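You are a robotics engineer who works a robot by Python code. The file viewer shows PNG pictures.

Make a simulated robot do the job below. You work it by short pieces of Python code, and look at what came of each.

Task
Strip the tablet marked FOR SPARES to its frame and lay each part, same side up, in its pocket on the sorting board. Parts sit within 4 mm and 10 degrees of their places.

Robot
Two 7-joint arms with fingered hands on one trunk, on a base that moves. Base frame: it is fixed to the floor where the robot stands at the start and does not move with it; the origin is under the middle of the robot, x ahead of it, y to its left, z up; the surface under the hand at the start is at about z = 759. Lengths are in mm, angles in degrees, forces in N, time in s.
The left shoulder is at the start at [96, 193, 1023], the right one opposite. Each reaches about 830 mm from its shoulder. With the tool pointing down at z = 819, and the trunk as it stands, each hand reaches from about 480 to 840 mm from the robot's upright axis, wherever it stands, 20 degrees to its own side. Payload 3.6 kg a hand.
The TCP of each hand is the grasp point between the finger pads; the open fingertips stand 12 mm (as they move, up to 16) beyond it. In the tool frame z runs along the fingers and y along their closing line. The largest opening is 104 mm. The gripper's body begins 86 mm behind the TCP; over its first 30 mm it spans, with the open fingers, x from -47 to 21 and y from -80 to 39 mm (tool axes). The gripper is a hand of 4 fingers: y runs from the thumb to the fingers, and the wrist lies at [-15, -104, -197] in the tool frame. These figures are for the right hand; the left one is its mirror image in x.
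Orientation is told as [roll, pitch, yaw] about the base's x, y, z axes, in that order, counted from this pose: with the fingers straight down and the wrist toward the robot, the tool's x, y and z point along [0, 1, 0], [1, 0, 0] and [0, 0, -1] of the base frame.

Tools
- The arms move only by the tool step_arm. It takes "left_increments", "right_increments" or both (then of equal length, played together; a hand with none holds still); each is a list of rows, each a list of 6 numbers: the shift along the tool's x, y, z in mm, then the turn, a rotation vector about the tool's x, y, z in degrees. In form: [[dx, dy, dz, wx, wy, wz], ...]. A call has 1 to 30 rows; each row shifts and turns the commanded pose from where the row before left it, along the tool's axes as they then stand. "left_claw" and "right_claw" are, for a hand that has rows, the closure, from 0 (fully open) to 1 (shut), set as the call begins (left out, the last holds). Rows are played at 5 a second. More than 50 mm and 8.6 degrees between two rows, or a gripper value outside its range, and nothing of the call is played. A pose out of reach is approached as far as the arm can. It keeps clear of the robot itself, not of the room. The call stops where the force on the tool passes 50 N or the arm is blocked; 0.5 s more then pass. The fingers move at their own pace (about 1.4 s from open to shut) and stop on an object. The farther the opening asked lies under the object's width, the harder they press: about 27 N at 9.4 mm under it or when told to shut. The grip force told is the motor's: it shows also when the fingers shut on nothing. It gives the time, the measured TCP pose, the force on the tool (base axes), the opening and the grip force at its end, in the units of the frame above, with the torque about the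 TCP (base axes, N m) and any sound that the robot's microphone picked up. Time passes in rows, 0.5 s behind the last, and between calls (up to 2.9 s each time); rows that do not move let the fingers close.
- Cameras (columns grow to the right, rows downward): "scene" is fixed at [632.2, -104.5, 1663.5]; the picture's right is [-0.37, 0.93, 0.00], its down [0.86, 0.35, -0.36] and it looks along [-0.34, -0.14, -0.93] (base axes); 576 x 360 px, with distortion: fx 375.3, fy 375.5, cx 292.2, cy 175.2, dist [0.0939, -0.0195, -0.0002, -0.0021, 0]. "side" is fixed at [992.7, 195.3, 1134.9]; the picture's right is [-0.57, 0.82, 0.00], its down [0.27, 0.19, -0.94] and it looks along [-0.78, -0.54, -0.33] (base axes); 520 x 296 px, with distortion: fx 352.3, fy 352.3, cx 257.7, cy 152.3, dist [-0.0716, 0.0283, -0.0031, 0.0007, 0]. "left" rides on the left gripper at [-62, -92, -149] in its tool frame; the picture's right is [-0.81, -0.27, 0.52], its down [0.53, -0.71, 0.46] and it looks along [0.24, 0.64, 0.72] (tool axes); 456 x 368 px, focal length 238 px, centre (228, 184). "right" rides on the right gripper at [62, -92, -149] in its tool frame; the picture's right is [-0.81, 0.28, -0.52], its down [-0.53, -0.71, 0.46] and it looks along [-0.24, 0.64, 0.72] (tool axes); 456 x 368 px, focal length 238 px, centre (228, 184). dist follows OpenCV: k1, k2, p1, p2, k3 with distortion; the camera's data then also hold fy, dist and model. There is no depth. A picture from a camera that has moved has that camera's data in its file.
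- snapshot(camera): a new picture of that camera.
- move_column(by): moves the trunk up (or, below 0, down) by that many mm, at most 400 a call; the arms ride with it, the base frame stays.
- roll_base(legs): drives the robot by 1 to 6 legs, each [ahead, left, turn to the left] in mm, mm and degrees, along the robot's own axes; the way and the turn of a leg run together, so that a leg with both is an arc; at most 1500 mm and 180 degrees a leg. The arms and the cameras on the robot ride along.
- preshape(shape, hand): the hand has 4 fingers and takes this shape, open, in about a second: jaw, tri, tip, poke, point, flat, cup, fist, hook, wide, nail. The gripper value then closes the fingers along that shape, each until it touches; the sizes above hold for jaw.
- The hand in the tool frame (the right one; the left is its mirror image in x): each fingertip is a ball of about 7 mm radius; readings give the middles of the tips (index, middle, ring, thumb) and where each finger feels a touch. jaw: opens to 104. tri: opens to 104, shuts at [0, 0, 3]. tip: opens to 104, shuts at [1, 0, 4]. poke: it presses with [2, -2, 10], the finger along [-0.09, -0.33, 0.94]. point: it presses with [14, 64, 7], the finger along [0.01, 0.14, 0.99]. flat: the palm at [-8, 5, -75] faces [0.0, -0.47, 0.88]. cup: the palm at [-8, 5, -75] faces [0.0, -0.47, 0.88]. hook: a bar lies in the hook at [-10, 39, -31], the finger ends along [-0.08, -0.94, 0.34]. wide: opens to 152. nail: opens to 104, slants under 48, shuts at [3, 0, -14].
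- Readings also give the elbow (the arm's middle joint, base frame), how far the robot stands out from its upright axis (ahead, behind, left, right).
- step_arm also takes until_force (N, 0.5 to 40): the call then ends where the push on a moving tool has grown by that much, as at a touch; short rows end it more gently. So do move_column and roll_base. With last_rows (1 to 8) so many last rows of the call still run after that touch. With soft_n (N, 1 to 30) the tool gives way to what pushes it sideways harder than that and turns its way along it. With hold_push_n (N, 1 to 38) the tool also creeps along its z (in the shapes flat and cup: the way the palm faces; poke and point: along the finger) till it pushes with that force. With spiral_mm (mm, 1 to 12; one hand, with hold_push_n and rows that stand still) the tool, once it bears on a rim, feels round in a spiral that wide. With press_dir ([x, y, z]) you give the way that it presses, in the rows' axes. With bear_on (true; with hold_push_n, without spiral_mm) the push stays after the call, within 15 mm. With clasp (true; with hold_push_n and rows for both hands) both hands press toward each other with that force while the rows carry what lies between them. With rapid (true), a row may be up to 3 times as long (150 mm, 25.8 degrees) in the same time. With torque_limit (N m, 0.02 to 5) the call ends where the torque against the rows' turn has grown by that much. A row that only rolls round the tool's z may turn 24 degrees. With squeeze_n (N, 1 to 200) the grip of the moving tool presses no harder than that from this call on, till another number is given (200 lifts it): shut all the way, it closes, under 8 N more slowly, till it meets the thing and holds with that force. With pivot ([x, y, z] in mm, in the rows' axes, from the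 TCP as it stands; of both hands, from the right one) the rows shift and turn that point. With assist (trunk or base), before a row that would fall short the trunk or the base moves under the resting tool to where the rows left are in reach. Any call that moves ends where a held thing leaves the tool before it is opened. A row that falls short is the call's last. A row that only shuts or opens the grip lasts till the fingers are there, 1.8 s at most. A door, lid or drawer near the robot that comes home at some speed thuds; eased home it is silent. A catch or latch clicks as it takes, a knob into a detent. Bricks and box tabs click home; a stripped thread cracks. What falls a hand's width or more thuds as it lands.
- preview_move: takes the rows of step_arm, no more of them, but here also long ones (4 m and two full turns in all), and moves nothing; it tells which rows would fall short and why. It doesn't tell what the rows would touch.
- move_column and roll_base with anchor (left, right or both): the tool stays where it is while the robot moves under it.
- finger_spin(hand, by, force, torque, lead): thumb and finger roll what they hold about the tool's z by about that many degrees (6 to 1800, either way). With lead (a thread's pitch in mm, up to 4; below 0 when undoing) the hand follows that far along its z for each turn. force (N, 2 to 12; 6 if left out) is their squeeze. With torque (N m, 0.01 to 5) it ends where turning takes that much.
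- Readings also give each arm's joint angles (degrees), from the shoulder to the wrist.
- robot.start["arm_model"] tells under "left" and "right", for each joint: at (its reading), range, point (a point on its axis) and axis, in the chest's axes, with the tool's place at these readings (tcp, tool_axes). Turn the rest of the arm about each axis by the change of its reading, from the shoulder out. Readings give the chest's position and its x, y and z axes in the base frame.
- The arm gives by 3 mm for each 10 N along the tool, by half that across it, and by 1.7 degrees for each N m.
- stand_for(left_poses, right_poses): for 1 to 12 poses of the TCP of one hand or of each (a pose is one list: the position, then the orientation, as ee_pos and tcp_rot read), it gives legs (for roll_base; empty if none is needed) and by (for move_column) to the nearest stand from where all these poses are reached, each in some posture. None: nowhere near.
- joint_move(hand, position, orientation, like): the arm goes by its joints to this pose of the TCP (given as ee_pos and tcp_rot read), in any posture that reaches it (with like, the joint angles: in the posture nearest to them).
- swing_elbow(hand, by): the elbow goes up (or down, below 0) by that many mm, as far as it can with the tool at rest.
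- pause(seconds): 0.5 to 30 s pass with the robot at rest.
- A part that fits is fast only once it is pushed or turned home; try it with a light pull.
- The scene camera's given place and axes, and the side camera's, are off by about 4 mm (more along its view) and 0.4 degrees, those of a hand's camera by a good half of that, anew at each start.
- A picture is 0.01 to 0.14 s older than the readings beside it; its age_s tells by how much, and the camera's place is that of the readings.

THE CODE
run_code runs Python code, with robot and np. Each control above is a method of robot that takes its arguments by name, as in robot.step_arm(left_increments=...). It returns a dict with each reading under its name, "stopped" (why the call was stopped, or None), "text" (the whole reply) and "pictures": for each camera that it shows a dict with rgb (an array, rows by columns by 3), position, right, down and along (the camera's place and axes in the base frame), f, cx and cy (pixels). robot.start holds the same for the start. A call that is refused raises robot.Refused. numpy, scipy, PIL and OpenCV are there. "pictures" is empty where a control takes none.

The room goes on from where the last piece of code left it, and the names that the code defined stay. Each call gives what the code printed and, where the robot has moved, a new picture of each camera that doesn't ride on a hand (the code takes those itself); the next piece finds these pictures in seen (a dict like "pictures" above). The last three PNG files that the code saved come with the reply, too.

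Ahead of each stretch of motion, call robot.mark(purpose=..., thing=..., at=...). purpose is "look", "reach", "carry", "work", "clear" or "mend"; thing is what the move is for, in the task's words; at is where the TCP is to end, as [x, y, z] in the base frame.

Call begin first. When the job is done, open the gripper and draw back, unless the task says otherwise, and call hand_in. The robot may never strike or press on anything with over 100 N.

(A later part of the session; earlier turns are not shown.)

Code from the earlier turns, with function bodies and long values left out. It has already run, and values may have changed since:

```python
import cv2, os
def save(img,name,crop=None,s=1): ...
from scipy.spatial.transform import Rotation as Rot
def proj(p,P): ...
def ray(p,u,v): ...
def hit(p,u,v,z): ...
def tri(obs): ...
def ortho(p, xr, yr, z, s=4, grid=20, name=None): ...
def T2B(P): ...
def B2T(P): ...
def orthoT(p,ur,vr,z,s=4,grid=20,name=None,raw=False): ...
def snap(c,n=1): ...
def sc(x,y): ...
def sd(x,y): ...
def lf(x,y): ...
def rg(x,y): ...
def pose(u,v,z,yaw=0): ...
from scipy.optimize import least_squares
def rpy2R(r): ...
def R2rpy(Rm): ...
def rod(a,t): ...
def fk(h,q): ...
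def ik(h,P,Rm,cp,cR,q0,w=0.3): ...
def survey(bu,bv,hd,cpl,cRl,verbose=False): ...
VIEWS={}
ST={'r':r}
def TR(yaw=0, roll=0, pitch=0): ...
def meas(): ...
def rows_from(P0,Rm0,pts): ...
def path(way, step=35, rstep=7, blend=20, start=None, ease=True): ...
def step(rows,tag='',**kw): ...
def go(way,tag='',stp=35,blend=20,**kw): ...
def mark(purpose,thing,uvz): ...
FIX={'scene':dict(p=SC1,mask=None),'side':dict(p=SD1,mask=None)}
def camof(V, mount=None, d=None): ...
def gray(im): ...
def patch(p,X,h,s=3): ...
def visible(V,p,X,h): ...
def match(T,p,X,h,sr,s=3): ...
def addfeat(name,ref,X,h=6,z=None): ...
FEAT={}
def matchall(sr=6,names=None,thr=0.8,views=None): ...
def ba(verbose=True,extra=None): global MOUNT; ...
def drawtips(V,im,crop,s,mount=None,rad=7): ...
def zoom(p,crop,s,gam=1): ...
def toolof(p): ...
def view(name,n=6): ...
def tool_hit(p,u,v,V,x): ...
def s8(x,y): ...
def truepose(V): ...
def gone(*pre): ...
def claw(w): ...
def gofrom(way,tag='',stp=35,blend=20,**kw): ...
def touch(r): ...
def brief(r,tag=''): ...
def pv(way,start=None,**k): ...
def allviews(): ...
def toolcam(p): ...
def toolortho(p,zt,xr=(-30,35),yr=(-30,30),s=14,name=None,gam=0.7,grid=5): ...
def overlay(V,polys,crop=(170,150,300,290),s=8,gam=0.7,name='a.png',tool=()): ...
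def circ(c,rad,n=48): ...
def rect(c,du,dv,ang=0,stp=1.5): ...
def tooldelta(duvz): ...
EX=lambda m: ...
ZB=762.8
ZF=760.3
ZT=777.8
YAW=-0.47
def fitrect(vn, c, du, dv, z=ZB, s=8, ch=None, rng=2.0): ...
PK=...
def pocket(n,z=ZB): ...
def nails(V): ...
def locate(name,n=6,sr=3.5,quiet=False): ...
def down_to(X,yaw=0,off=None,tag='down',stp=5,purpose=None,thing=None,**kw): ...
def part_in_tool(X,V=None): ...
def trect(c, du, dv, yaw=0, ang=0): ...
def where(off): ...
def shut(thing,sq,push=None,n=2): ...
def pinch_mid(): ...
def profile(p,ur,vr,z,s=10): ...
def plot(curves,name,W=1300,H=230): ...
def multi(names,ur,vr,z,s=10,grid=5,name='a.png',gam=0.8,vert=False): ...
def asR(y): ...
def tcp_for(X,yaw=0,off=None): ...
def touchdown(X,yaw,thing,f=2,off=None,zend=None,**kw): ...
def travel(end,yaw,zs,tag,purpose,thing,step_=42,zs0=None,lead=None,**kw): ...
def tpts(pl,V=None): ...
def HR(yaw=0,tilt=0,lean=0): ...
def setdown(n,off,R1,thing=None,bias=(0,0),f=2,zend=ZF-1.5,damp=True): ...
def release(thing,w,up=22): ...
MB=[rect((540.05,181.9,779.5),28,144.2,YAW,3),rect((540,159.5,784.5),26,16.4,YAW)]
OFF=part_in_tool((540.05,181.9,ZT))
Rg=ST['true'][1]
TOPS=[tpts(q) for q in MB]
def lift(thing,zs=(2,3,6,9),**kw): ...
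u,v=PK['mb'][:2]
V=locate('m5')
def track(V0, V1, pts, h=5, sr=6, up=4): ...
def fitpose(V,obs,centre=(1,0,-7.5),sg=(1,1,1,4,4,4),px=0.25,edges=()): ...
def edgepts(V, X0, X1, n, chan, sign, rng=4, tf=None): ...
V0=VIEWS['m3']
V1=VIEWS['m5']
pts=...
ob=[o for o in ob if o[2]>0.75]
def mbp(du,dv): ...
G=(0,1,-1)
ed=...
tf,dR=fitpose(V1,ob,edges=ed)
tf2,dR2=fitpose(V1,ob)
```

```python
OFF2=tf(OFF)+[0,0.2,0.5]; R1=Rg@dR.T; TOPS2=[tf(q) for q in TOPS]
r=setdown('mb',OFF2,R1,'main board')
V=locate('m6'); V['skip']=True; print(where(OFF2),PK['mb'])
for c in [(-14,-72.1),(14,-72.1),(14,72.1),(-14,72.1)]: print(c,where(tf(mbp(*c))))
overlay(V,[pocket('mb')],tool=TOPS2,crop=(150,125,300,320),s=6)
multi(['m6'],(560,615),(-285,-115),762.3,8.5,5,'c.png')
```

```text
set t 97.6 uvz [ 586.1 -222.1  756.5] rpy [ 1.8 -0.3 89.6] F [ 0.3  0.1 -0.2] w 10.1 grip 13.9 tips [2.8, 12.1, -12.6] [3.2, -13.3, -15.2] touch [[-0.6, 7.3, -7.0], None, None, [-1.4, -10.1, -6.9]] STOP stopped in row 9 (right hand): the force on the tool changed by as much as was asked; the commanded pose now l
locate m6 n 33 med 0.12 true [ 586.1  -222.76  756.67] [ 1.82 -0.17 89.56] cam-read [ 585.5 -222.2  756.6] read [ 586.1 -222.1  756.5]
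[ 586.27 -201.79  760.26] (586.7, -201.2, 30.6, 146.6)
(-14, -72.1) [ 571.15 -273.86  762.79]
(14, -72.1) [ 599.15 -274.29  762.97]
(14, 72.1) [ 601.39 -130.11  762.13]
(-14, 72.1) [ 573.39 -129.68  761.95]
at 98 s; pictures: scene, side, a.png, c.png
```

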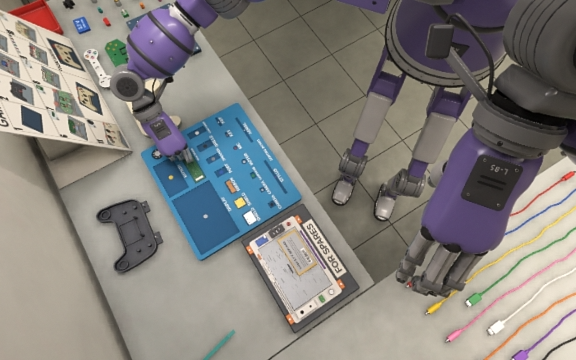

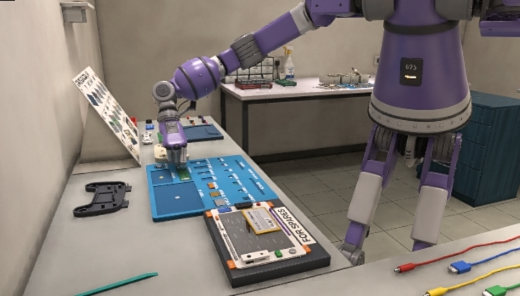

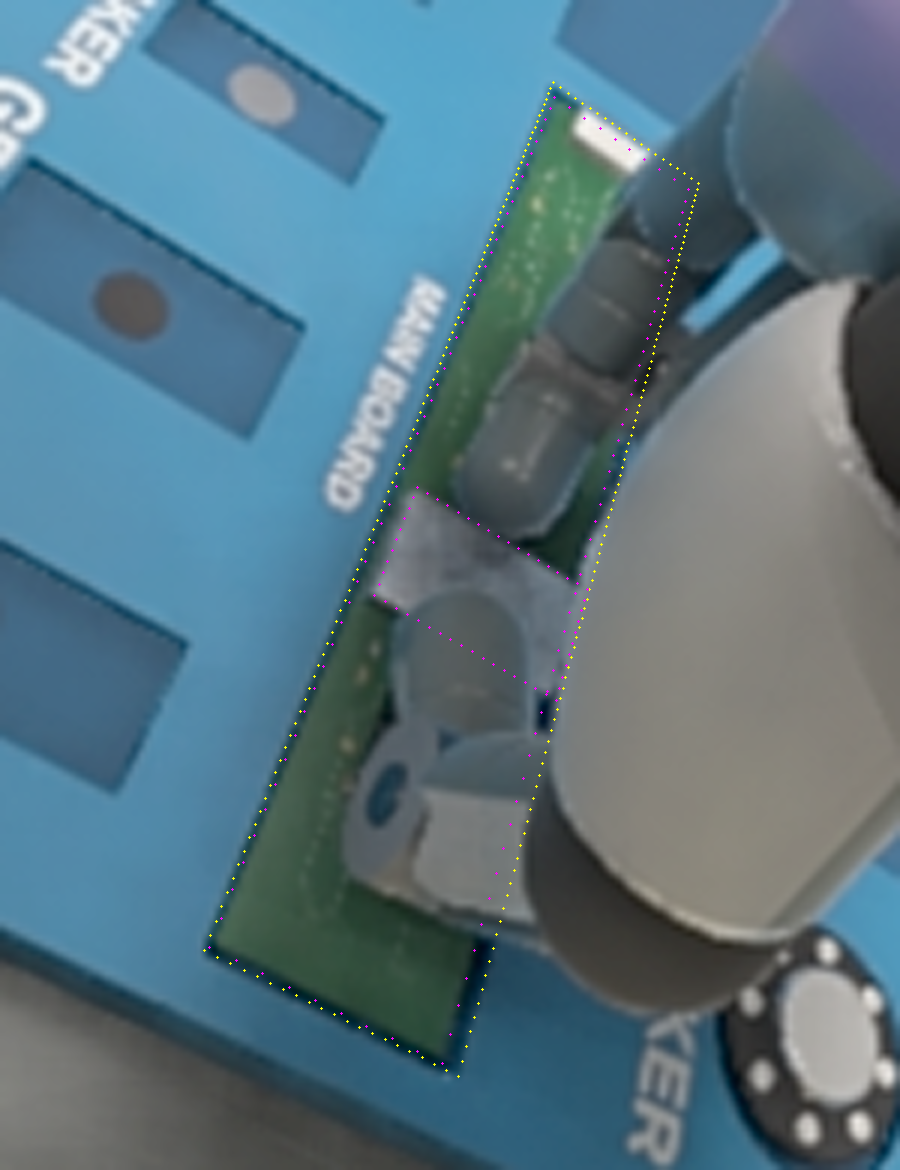

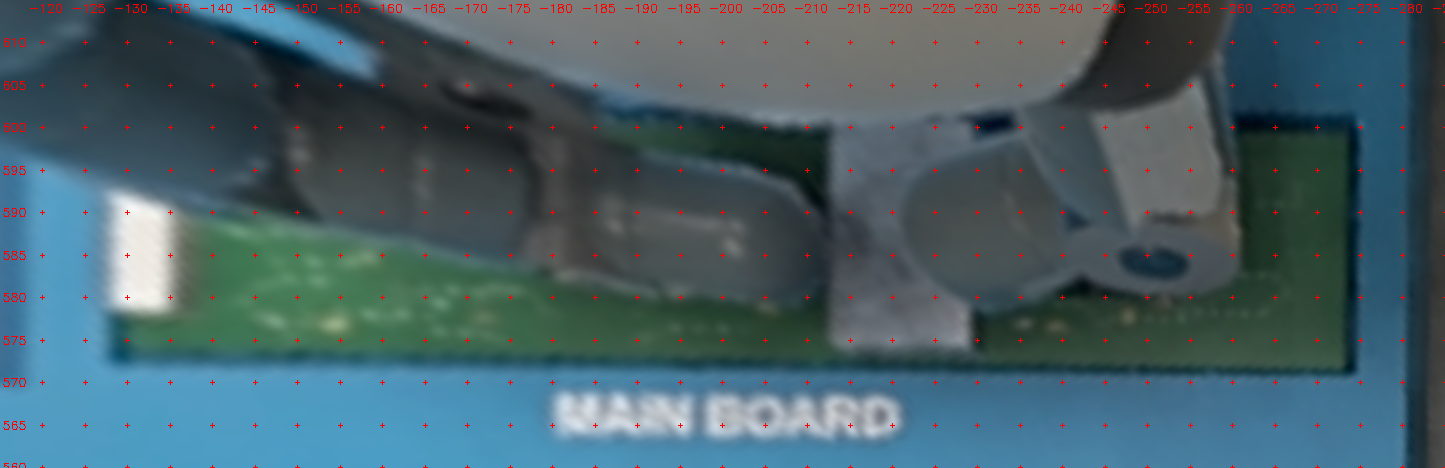

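```python
gone('d_mb')
release('main board',18)
V=locate('m7')
multi(['m7'],(560,615),(-285,-115),762,8.5,5,'b.png')
RG=HR(90,0)
r=travel(tcp_for((533.5,272.6,793),RG),RG,805,'to cover','reach','lens cover',right_claw=claw(18))
V=locate('l1')
LC=[rect((535.6,272.6,787),46,16,YAW)]
overlay(V,LC,tool=nails(V))
multi(['l1'],(450,575),(245,300),787,9,5,'c.png')
```

```text
release t 99.5 uvz [ 585.6 -222.5  780.1] rpy [ 1.8 -0.2 89.6] F [-0.8  0.1  0.6] w 17.4 grip 0.1 tips [3.2, 17.4, -12.3] [2.7, -17.3, -15.0] touch None 
locate m7 n 35 med 0.11 true [ 586.01 -222.59  780.37] [ 1.81 -0.13 89.52] cam-read [ 585.6 -222.6  779.6] read [ 585.6 -222.5  780.1]
to cover t 102.9 uvz [536.1 274.3 787.7] rpy [ 0.2 -0.3 89.8] F [ 0.   1.1 -0.3] w 17.4 grip 0.1 tips [3.2, 17.4, -12.3] [2.7, -17.3, -15.0] touch None 
locate l1 n 4 med 0.17 true [534.89 272.58 788.56] [ 0.34 -0.24 89.83] cam-read [534.9 273.  788.1] read [536.1 274.3 787.7]
at 103 s; pictures: scene, side, b.png, a.png, c.png
```

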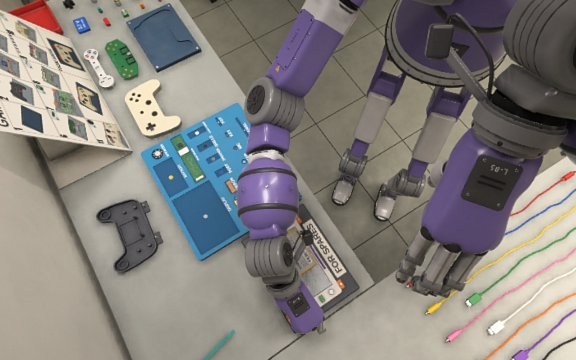

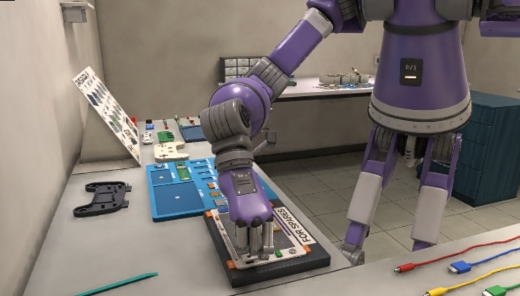

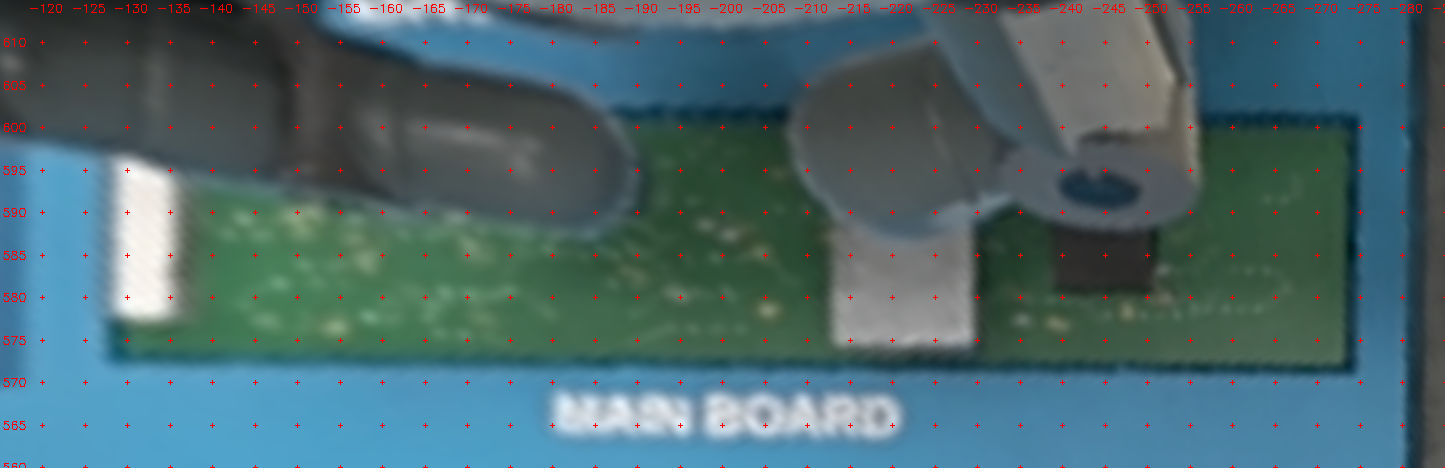

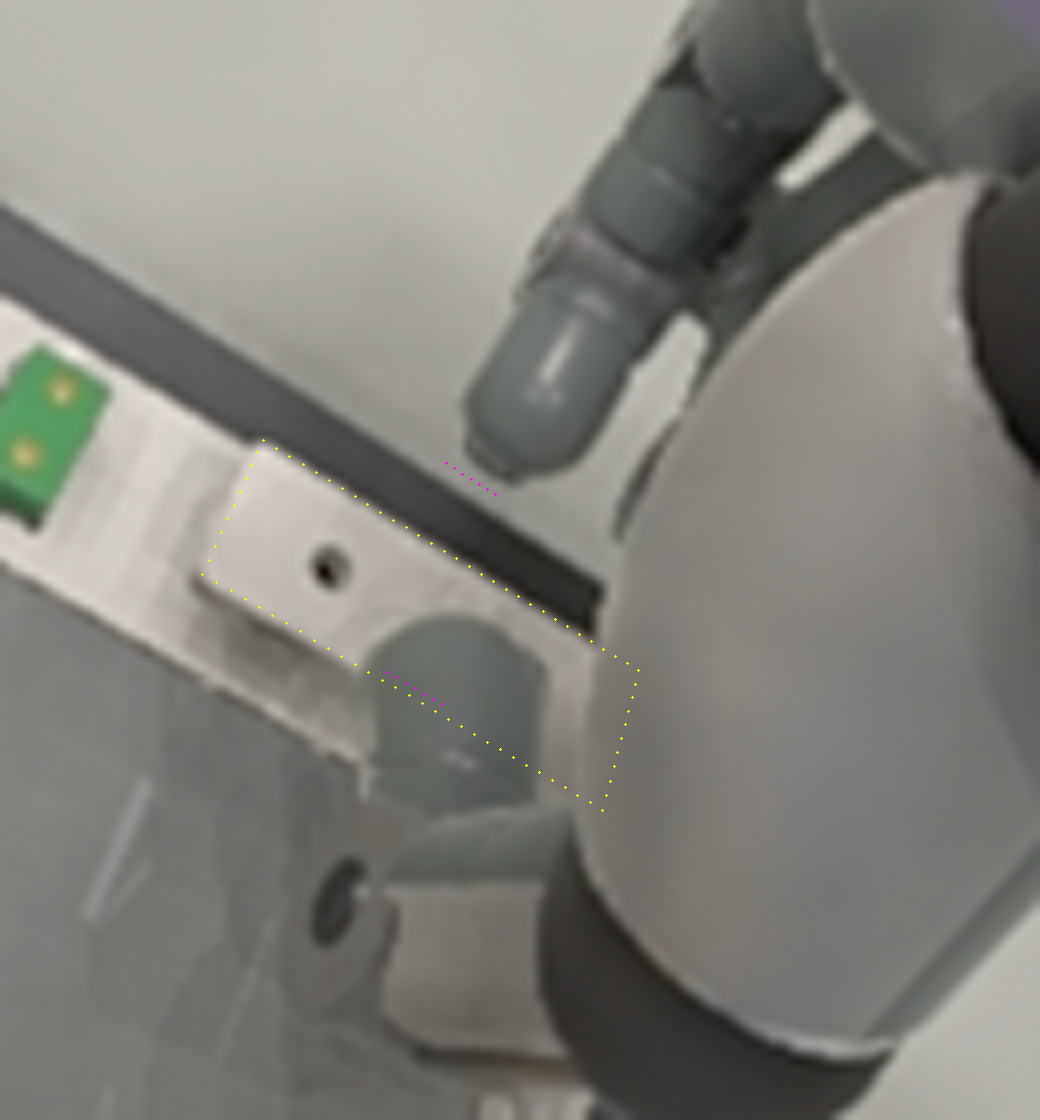

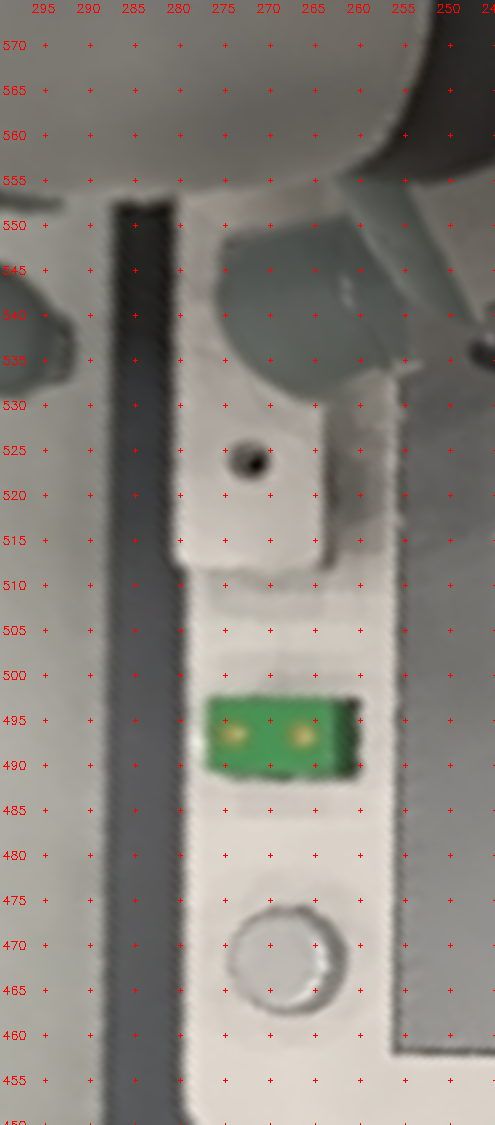

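```python
def trifeat(names):
    AV=allviews()
    for n in names:
        F=FEAT[n]; ob=[(camof(AV[v]),*uv) for v,uv in F['obs'].items() if v in AV and v not in FIX]
        if len(ob)<2: print(n,'single'); continue
        z0=F['X'][2]
        def f(X):
            e=np.concatenate([(proj(p,T2B(X))-[a,b])/0.15 for p,a,b in ob]); return np.r_[np.sign(e)*np.sqrt(4*np.log1p(e*e/2)),(X[2]-z0)/1.5]
        s=least_squares(f,F['X']); F['X']=s.x
        print(n,np.round(s.x,1),len(ob),'med',np.round(np.median([np.linalg.norm(proj(p,T2B(s.x))-[a,b]) for p,a,b in ob]),2),end=' | ')
orthoT(camof(VIEWS['v3']),(395,590),(190,310),775,6,10,'a.png')
save(VIEWS['l1']['p']['rgb'],'b.png',None,2.5)
```

```text
at 103 s; pictures: a.png, b.png
```

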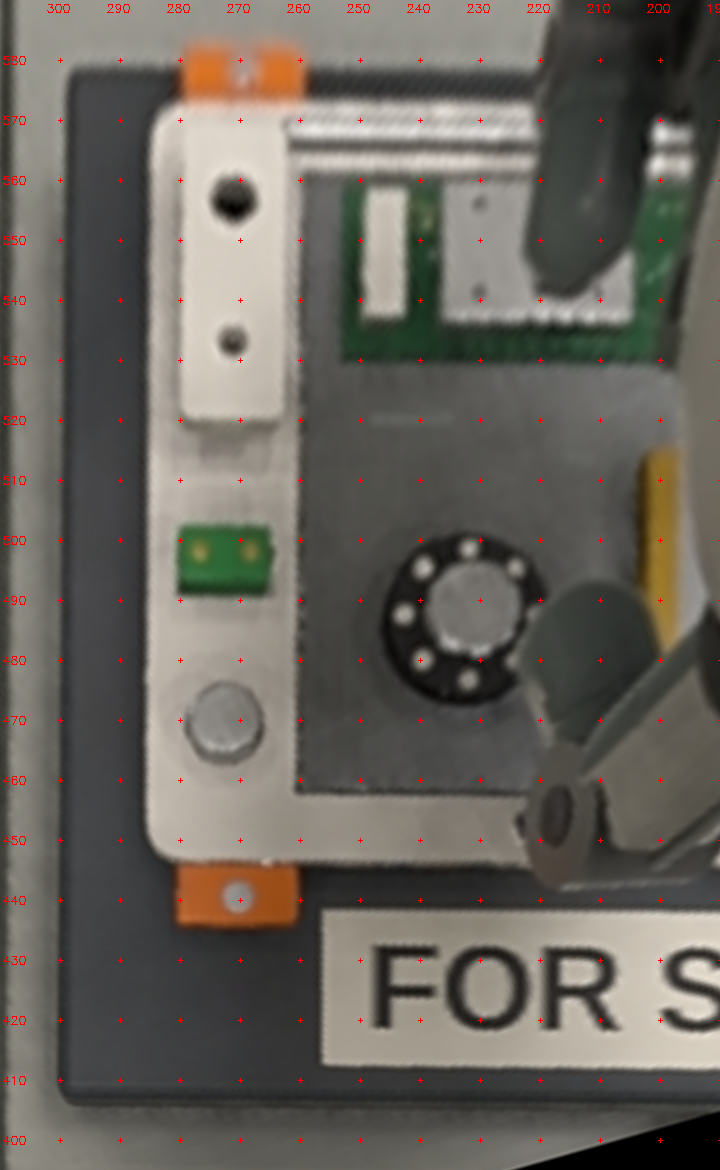

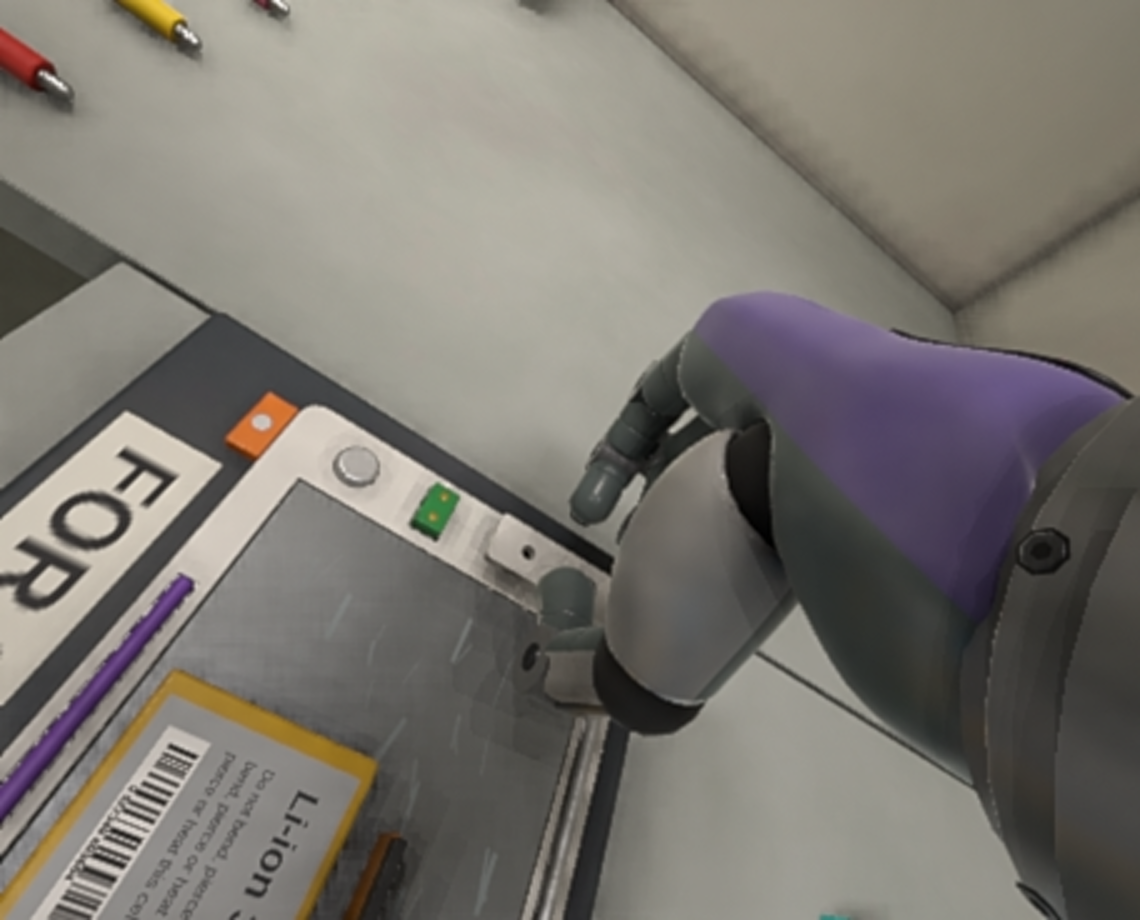

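```python
for n,X,h,z in [('x_lab1',(438.5,256.2),4,773.3),('x_lab2',(412.6,256.3),4,773.3),('x_O',(425.5,229),8,773.3),('x_F',(430,246),4,773.3),('x_R',(421,210),4,773.3),('x_fr',(448.5,283.5),4.5,777.8),('x_cl',(436.3,280.5),3,777)]: addfeat(n,'v3',(*X,775),h,z=z)
addfeat('li_F','l1',(476,191,783.4),4,z=783.4); addfeat('li_c1','l1',(461,204,783.4),3,z=783.4);addfeat('li_c2','l1',(509,204.5,783.4),3,z=783.4); addfeat('li_t','l1',(488,188,783.4),6,z=783.4)
new=[k for k in FEAT if k.startswith(('x_','li_'))]
vs=[k for k in allviews() if k not in FIX]
matchall(2,names=new,views=vs,thr=0.85); trifeat(new); print()
V=locate('l1')
r=touchdown((533.3,272.6,784.8),RG,'lens cover',zend=784.7)
V=locate('l2'); V['skip']=True; print(where(pinch_mid()))
if abs(where(pinch_mid())[2]-784.5)<0.9:
    r=shut('lens cover',12,n=3)
    V=locate('l3'); V['skip']=True
    if touch(r): print([where(t) for t in touch(r) if t])
overlay(V,LC,tool=nails(V))
```

```text
x_lab1 [439.1 255.8 773.4] 8 med 0.15 | x_lab2 [412.7 256.1 773.6] 6 med 0.13 | x_O [425.8 228.4 773.3] 7 med 0.05 | x_F [430.4 245.6 773.4] 8 med 0.06 | x_R [421.3 209.2 773.3] 7 med 0.06 | x_fr [447.7 283.7 777.9] 8 med 0.22 | x_cl [435.9 280.8 777.3] 6 med 0.15 | li_F [475.9 191.2 782.9] 4 med 0.1 | li_c1 single
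li_c2 [508.9 204.4 783. ] 8 med 0.19 | li_t [487.8 188.1 783.4] 7 med 0.08 | 
locate l1 n 13 med 0.14 true [534.82 272.59 788.46] [ 0.37 -0.3  89.78] cam-read [534.9 273.  788.1] read [536.1 274.3 787.7]
touch t 104.4 uvz [535.8 272.  776.3] rpy [-0.2 -0.1 89.7] F [-0.5  0.2  1. ] w 17.4 grip 0.0 tips [3.2, 17.4, -12.3] [2.7, -17.3, -15.0] touch None 
locate l2 n 13 med 0.14 true [535.08 271.84 777.04] [-2.200e-01 -7.000e-02  8.972e+01] cam-read [535.3 271.9 776.5] read [535.8 272.  776.3]
[532.1  271.9  784.03]
shut t 106.1 uvz [534.9 271.6 777.5] rpy [-0.2 -0.1 89.7] F [-0.3  1.5  0.5] w 9.2 grip 12.3 tips [5.2, 12.0, -12.7] [2.9, -14.5, -14.5] touch [[0.7, 7.3, -6.5], None, None, [-1.5, -9.3, -6.9]] 
    {'left_mean force': [0.09, -0.08, -0.1], 'right_mean force': [0.31, 0.35, 0.31], 'heard': 'pop'}
locate l3 n 13 med 0.16 true [535.84 271.67 777.3 ] [-1.500e-01 -8.000e-02  8.972e+01] cam-read [536.  271.8 776.9] read [534.9 271.6 777.5]
[array([535.16, 278.97, 783.81]), array([537.27, 262.36, 784.19])]
at 106 s; pictures: scene, side, a.png
```

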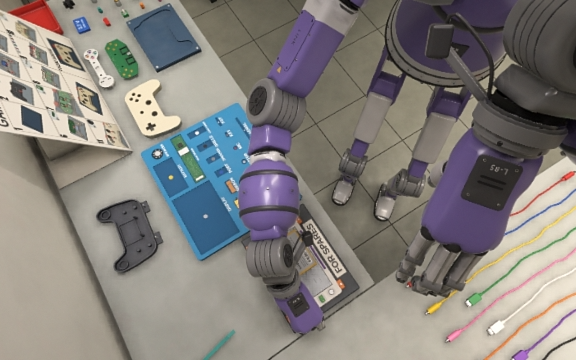

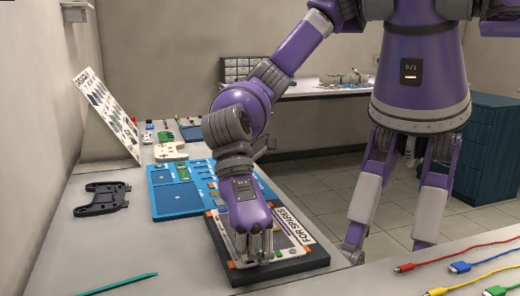

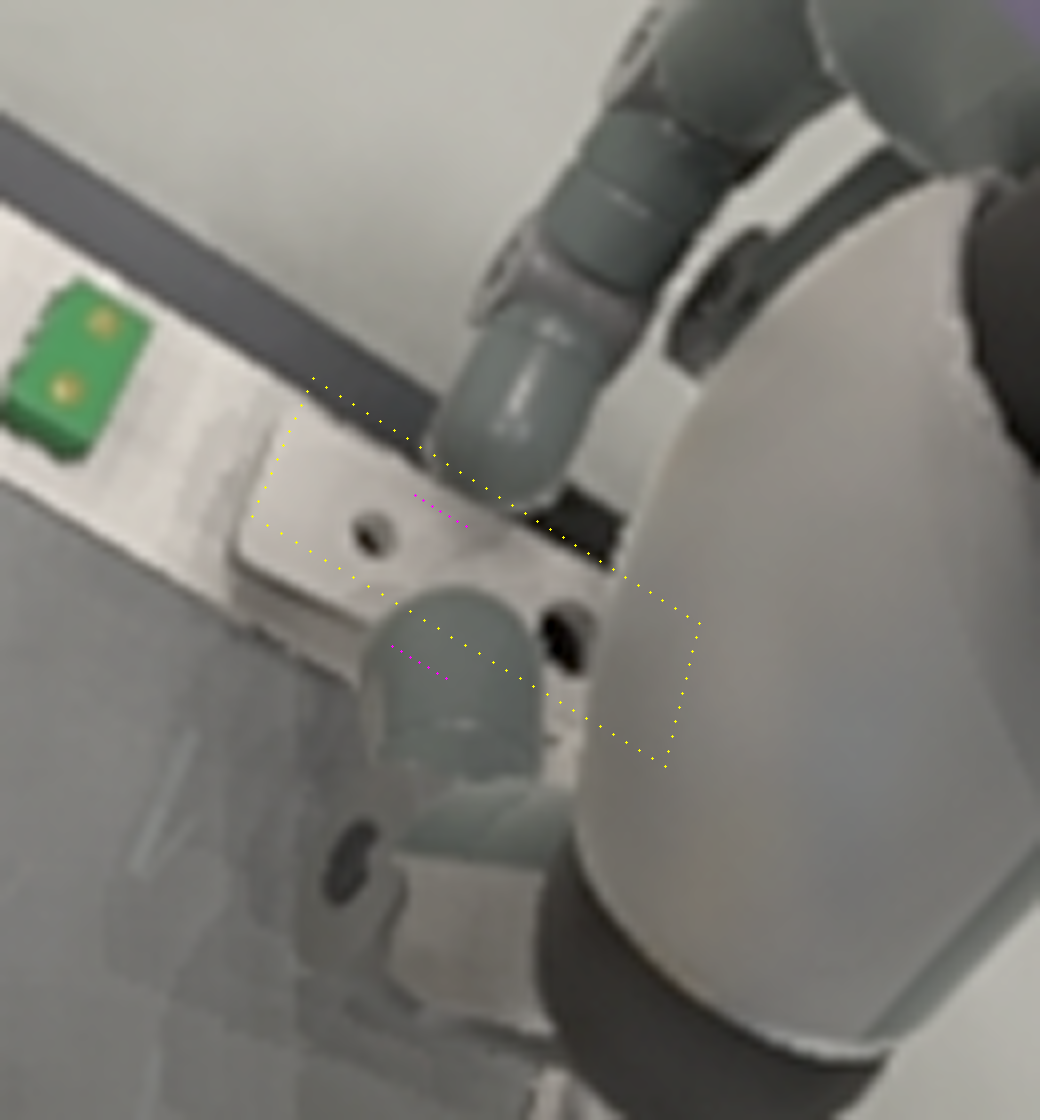

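```python
gone('lens')
OFF=part_in_tool((535.6,272.6,784.2)); Rg=ST['true'][1]; TOP=tpts(LC[0]); print(OFF)
u,v=PK['lens'][:2]
r=travel(tcp_for((u,v,ZB+5),HR(90-4),OFF+[0,-1.7,0]),HR(90-4),795,'carry','carry','lens cover',zs0=803,lead=[tooldelta((0,0,z)) for z in (2,3,6,9)])
V=locate('l4')
overlay(V,[pocket('lens')],tool=[TOP]); print(where(OFF),PK['lens'])
toolortho(V['p'],OFF[2]-2.8,name='b.png')
```

```text
[ 0.22483083  0.93584213 -6.89722769]
carry t 110.5 uvz [ 530.6 -251.3  761.1] rpy [ 0.1  0.1 85.4] F [-0.2  1.1  0.1] w 8.2 grip 11.9 tips [4.7, 10.9, -13.1] [4.1, -14.0, -14.2] touch [[0.8, 6.0, -7.1], None, None, [0.0, -10.4, -7.3]] 
locate l4 n 28 med 0.1 true [ 530.3  -252.96  761.38] [4.000e-02 9.000e-02 8.535e+01] cam-read [ 530.9 -252.5  761.4] read [ 530.6 -251.3  761.1]
[ 530.15 -252.    768.27] (532.1, -254.7, 48.6, 18.6)
at 111 s; pictures: scene, side, a.png, b.png
```

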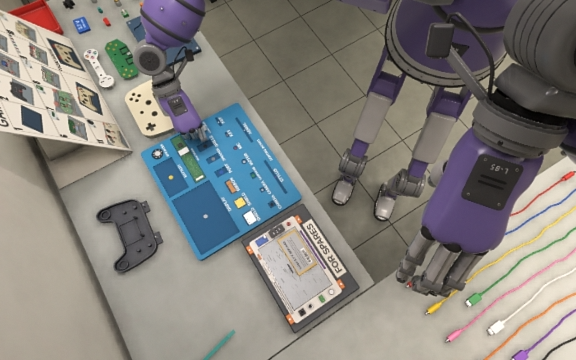

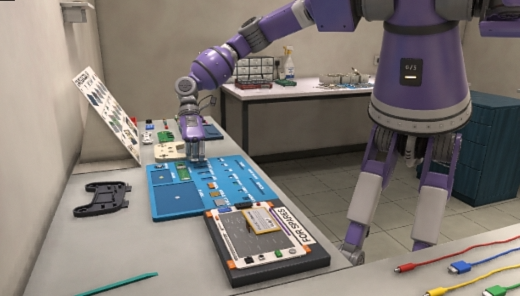

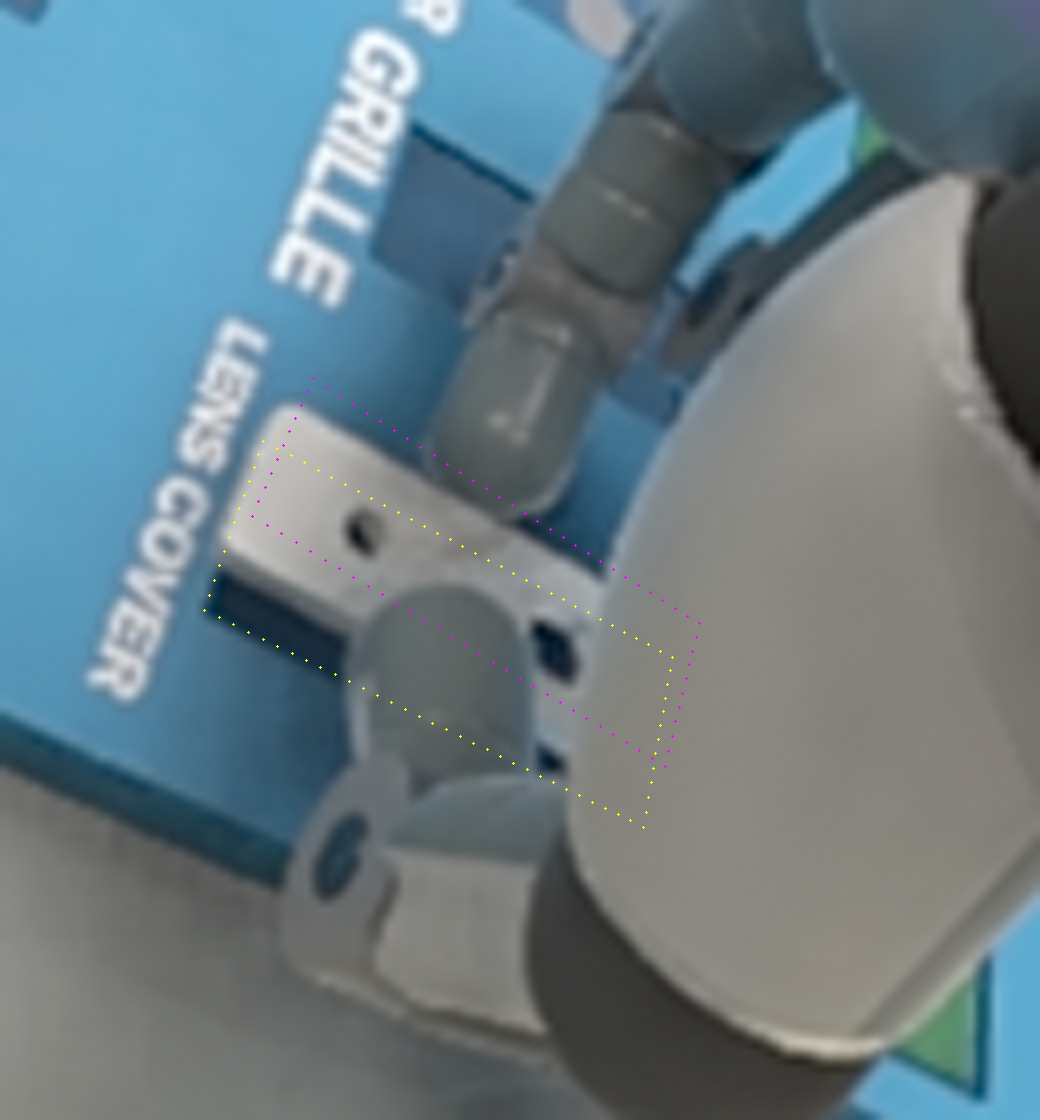

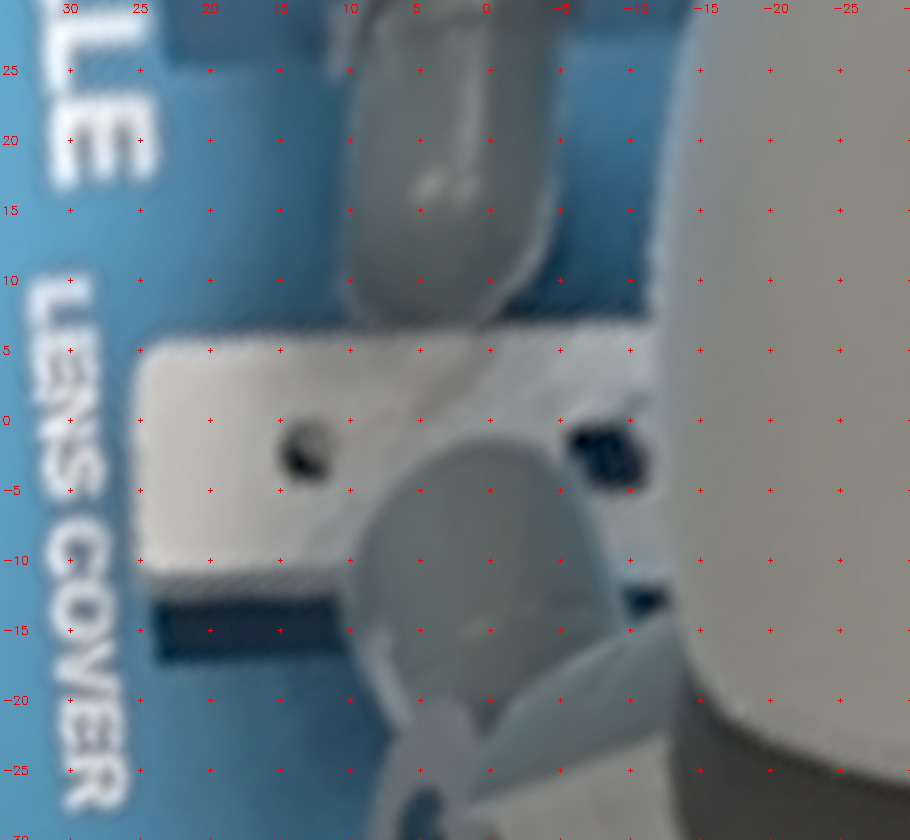

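```python
def held(centre,du,dv,yaw,phi=0,h=0):
    # outline (tool frame) of a held part whose long sides were square to the bench at hand yaw `yaw`, now turned by phi about tool z
    q=trect(np.zeros(3),du,dv,yaw); return q@Rot.from_euler('z',phi,degrees=True).as_matrix().T+np.array(centre)+[0,0,-h]
OFF=np.array([1.5,-1.9,-6.9]); TOP=held(OFF,46,16,90,-2,2.8)
overlay(V,[pocket('lens')],tool=[TOP],name='b.png')
r=setdown('lens',OFF,HR(88),'lens cover')
V=locate('l5'); V['skip']=True; print(where(OFF),PK['lens'])
overlay(V,[pocket('lens')],tool=[TOP])
```

```text
set t 112.5 uvz [ 533.6 -255.   755. ] rpy [ 0.1  0.2 87.3] F [-0.5 -0.3  0.6] w 8.2 grip 12.3 tips [4.7, 10.9, -13.1] [4.1, -14.0, -14.2] touch [[1.3, 7.3, -6.8], None, None, [0.1, -10.1, -7.5]] STOP stopped in row 8 (right hand): the force on the tool changed by as much as was asked; the commanded pose now l
locate l5 n 27 med 0.11 true [ 533.07 -253.43  755.53] [8.000e-02 1.900e-01 8.721e+01] cam-read [ 533.6 -253.2  756.5] read [ 533.6 -255.   755. ]
[ 531.49 -255.23  762.44] (532.1, -254.7, 48.6, 18.6)
at 113 s; pictures: scene, side, b.png, a.png
```

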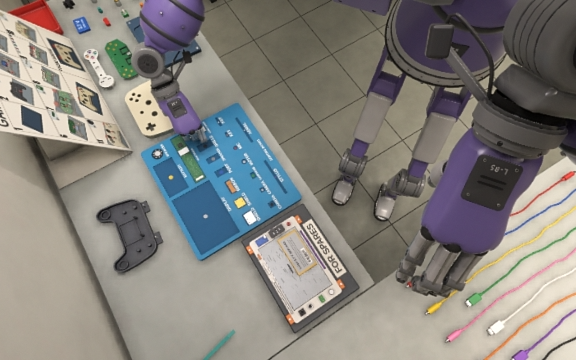

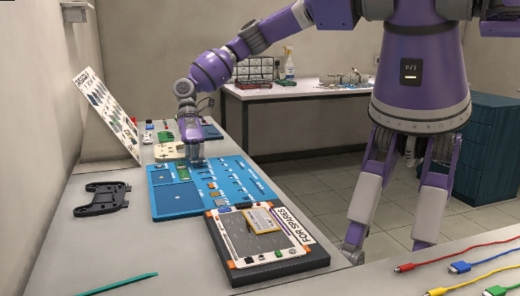

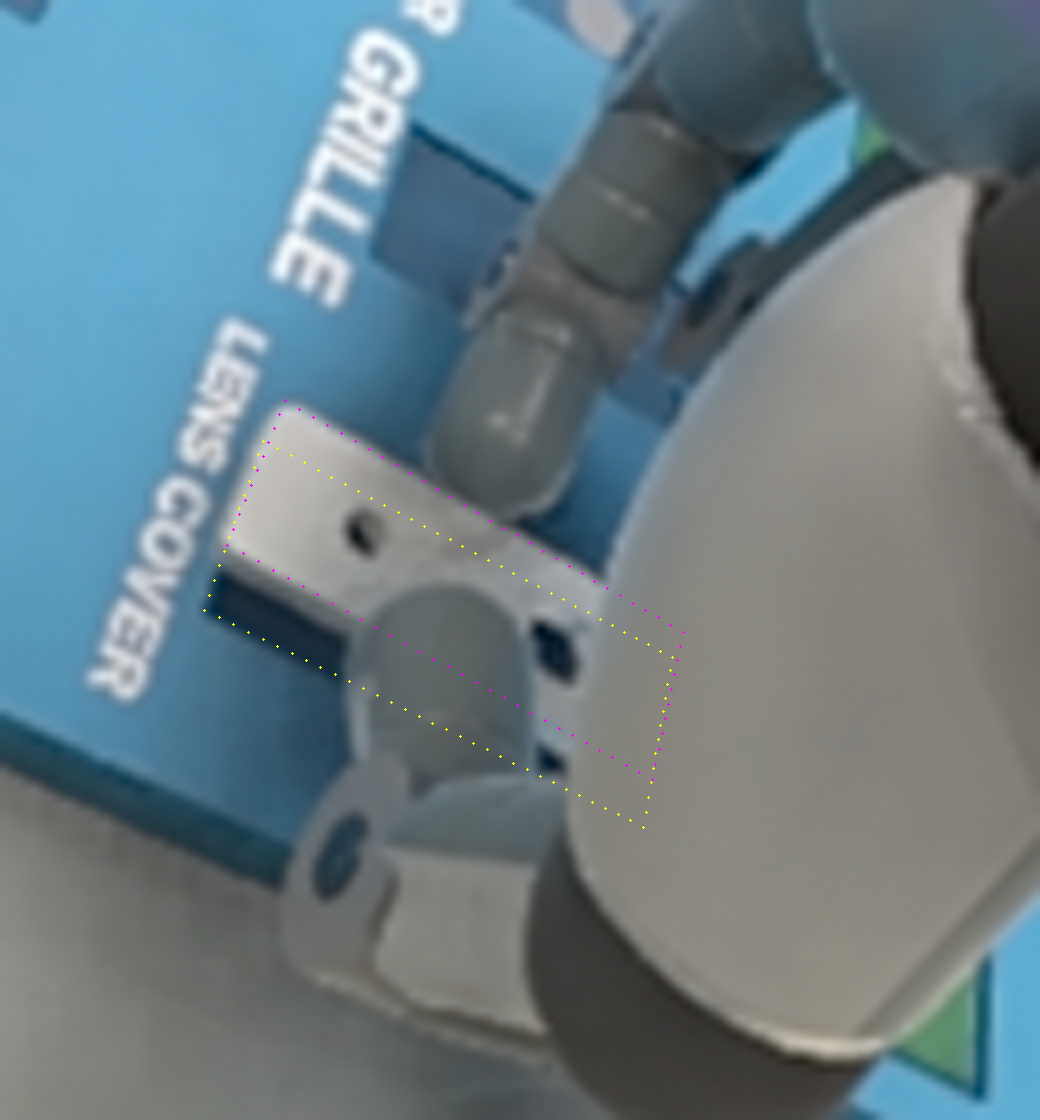

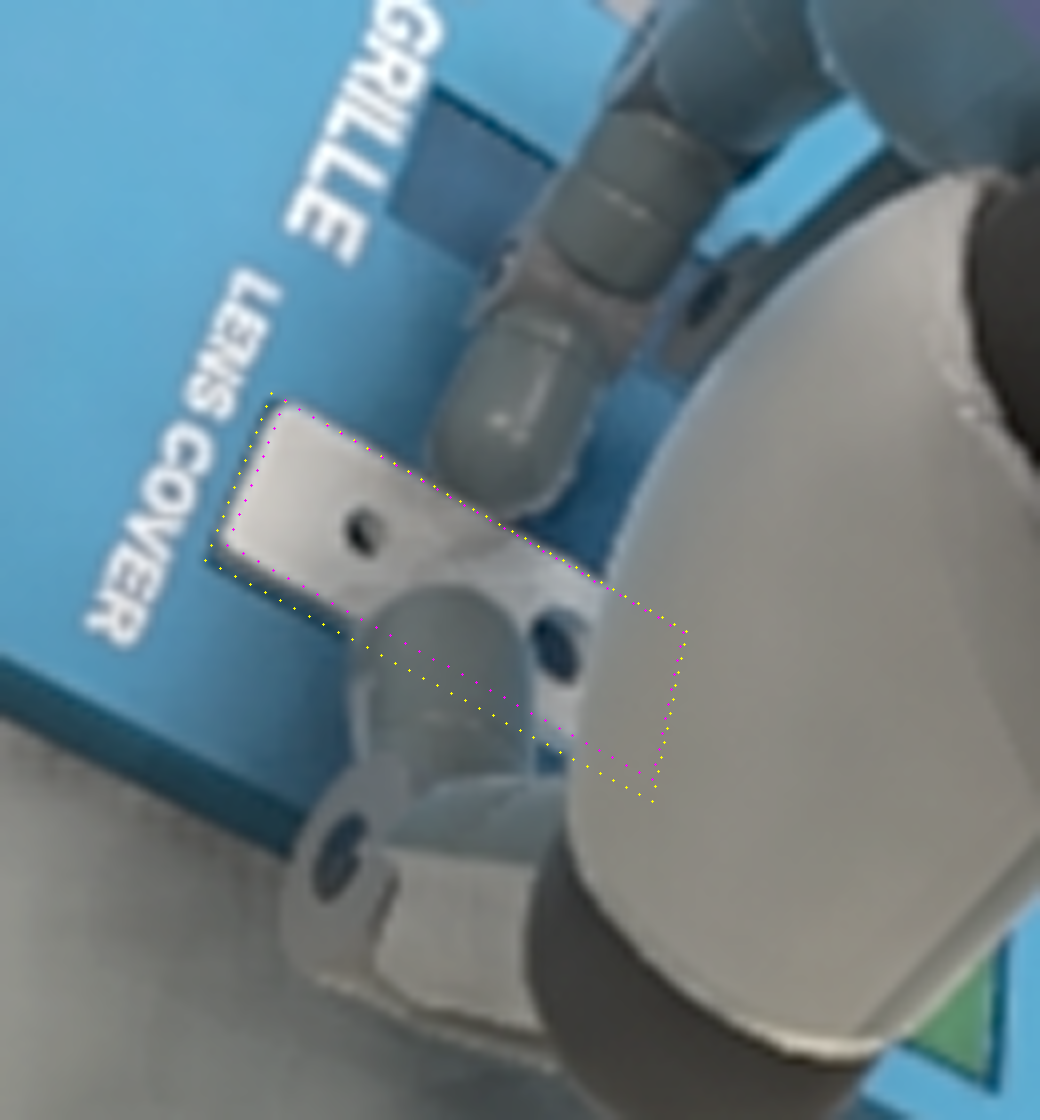

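```python
gone('d_lens')
release('lens cover',17)
V=locate('l6')
overlay(V,[pocket('lens'),rect((*PK['lens'][:2],ZF+2.8),46,16,YAW)],name='b.png')
RG=HR(90,0)
r=travel(tcp_for((544,272.6,792),RG),RG,805,'to camera','reach','large camera',right_claw=claw(15.5))
V=locate('c1')
overlay(V,[rect((546.3,272.6,784.2),13,13,YAW),rect((524.1,272.6,784.2),9,9,YAW)],tool=nails(V))
multi(['c1'],(485,575),(245,300),784.2,12,5,'c.png')
```

```text
release t 114.4 uvz [ 531.9 -253.8  779.5] rpy [ 0.1  0.2 87.3] F [-0.5  0.7 -0.2] w 17.6 grip 0.2 tips [3.5, 15.9, -14.1] [3.6, -17.9, -14.9] touch None 
locate l6 n 30 med 0.1 true [ 532.42 -253.5   779.42] [3.000e-02 2.700e-01 8.719e+01] cam-read [ 532.6 -252.6  780. ] read [ 531.9 -253.8  779.5]
to camera t 118.2 uvz [543.1 274.1 787.9] rpy [ 0.2 -0.2 89.5] F [-0.3 -0.1  0.2] w 15.4 grip 0.1 tips [2.9, 14.4, -13.8] [3.8, -16.0, -14.8] touch None 
locate c1 n 12 med 0.2 true [543.38 273.37 787.48] [ 0.21 -0.13 89.46] cam-read [543.3 272.9 787.2] read [543.1 274.1 787.9]
at 118 s; pictures: scene, side, b.png, a.png, c.png
```

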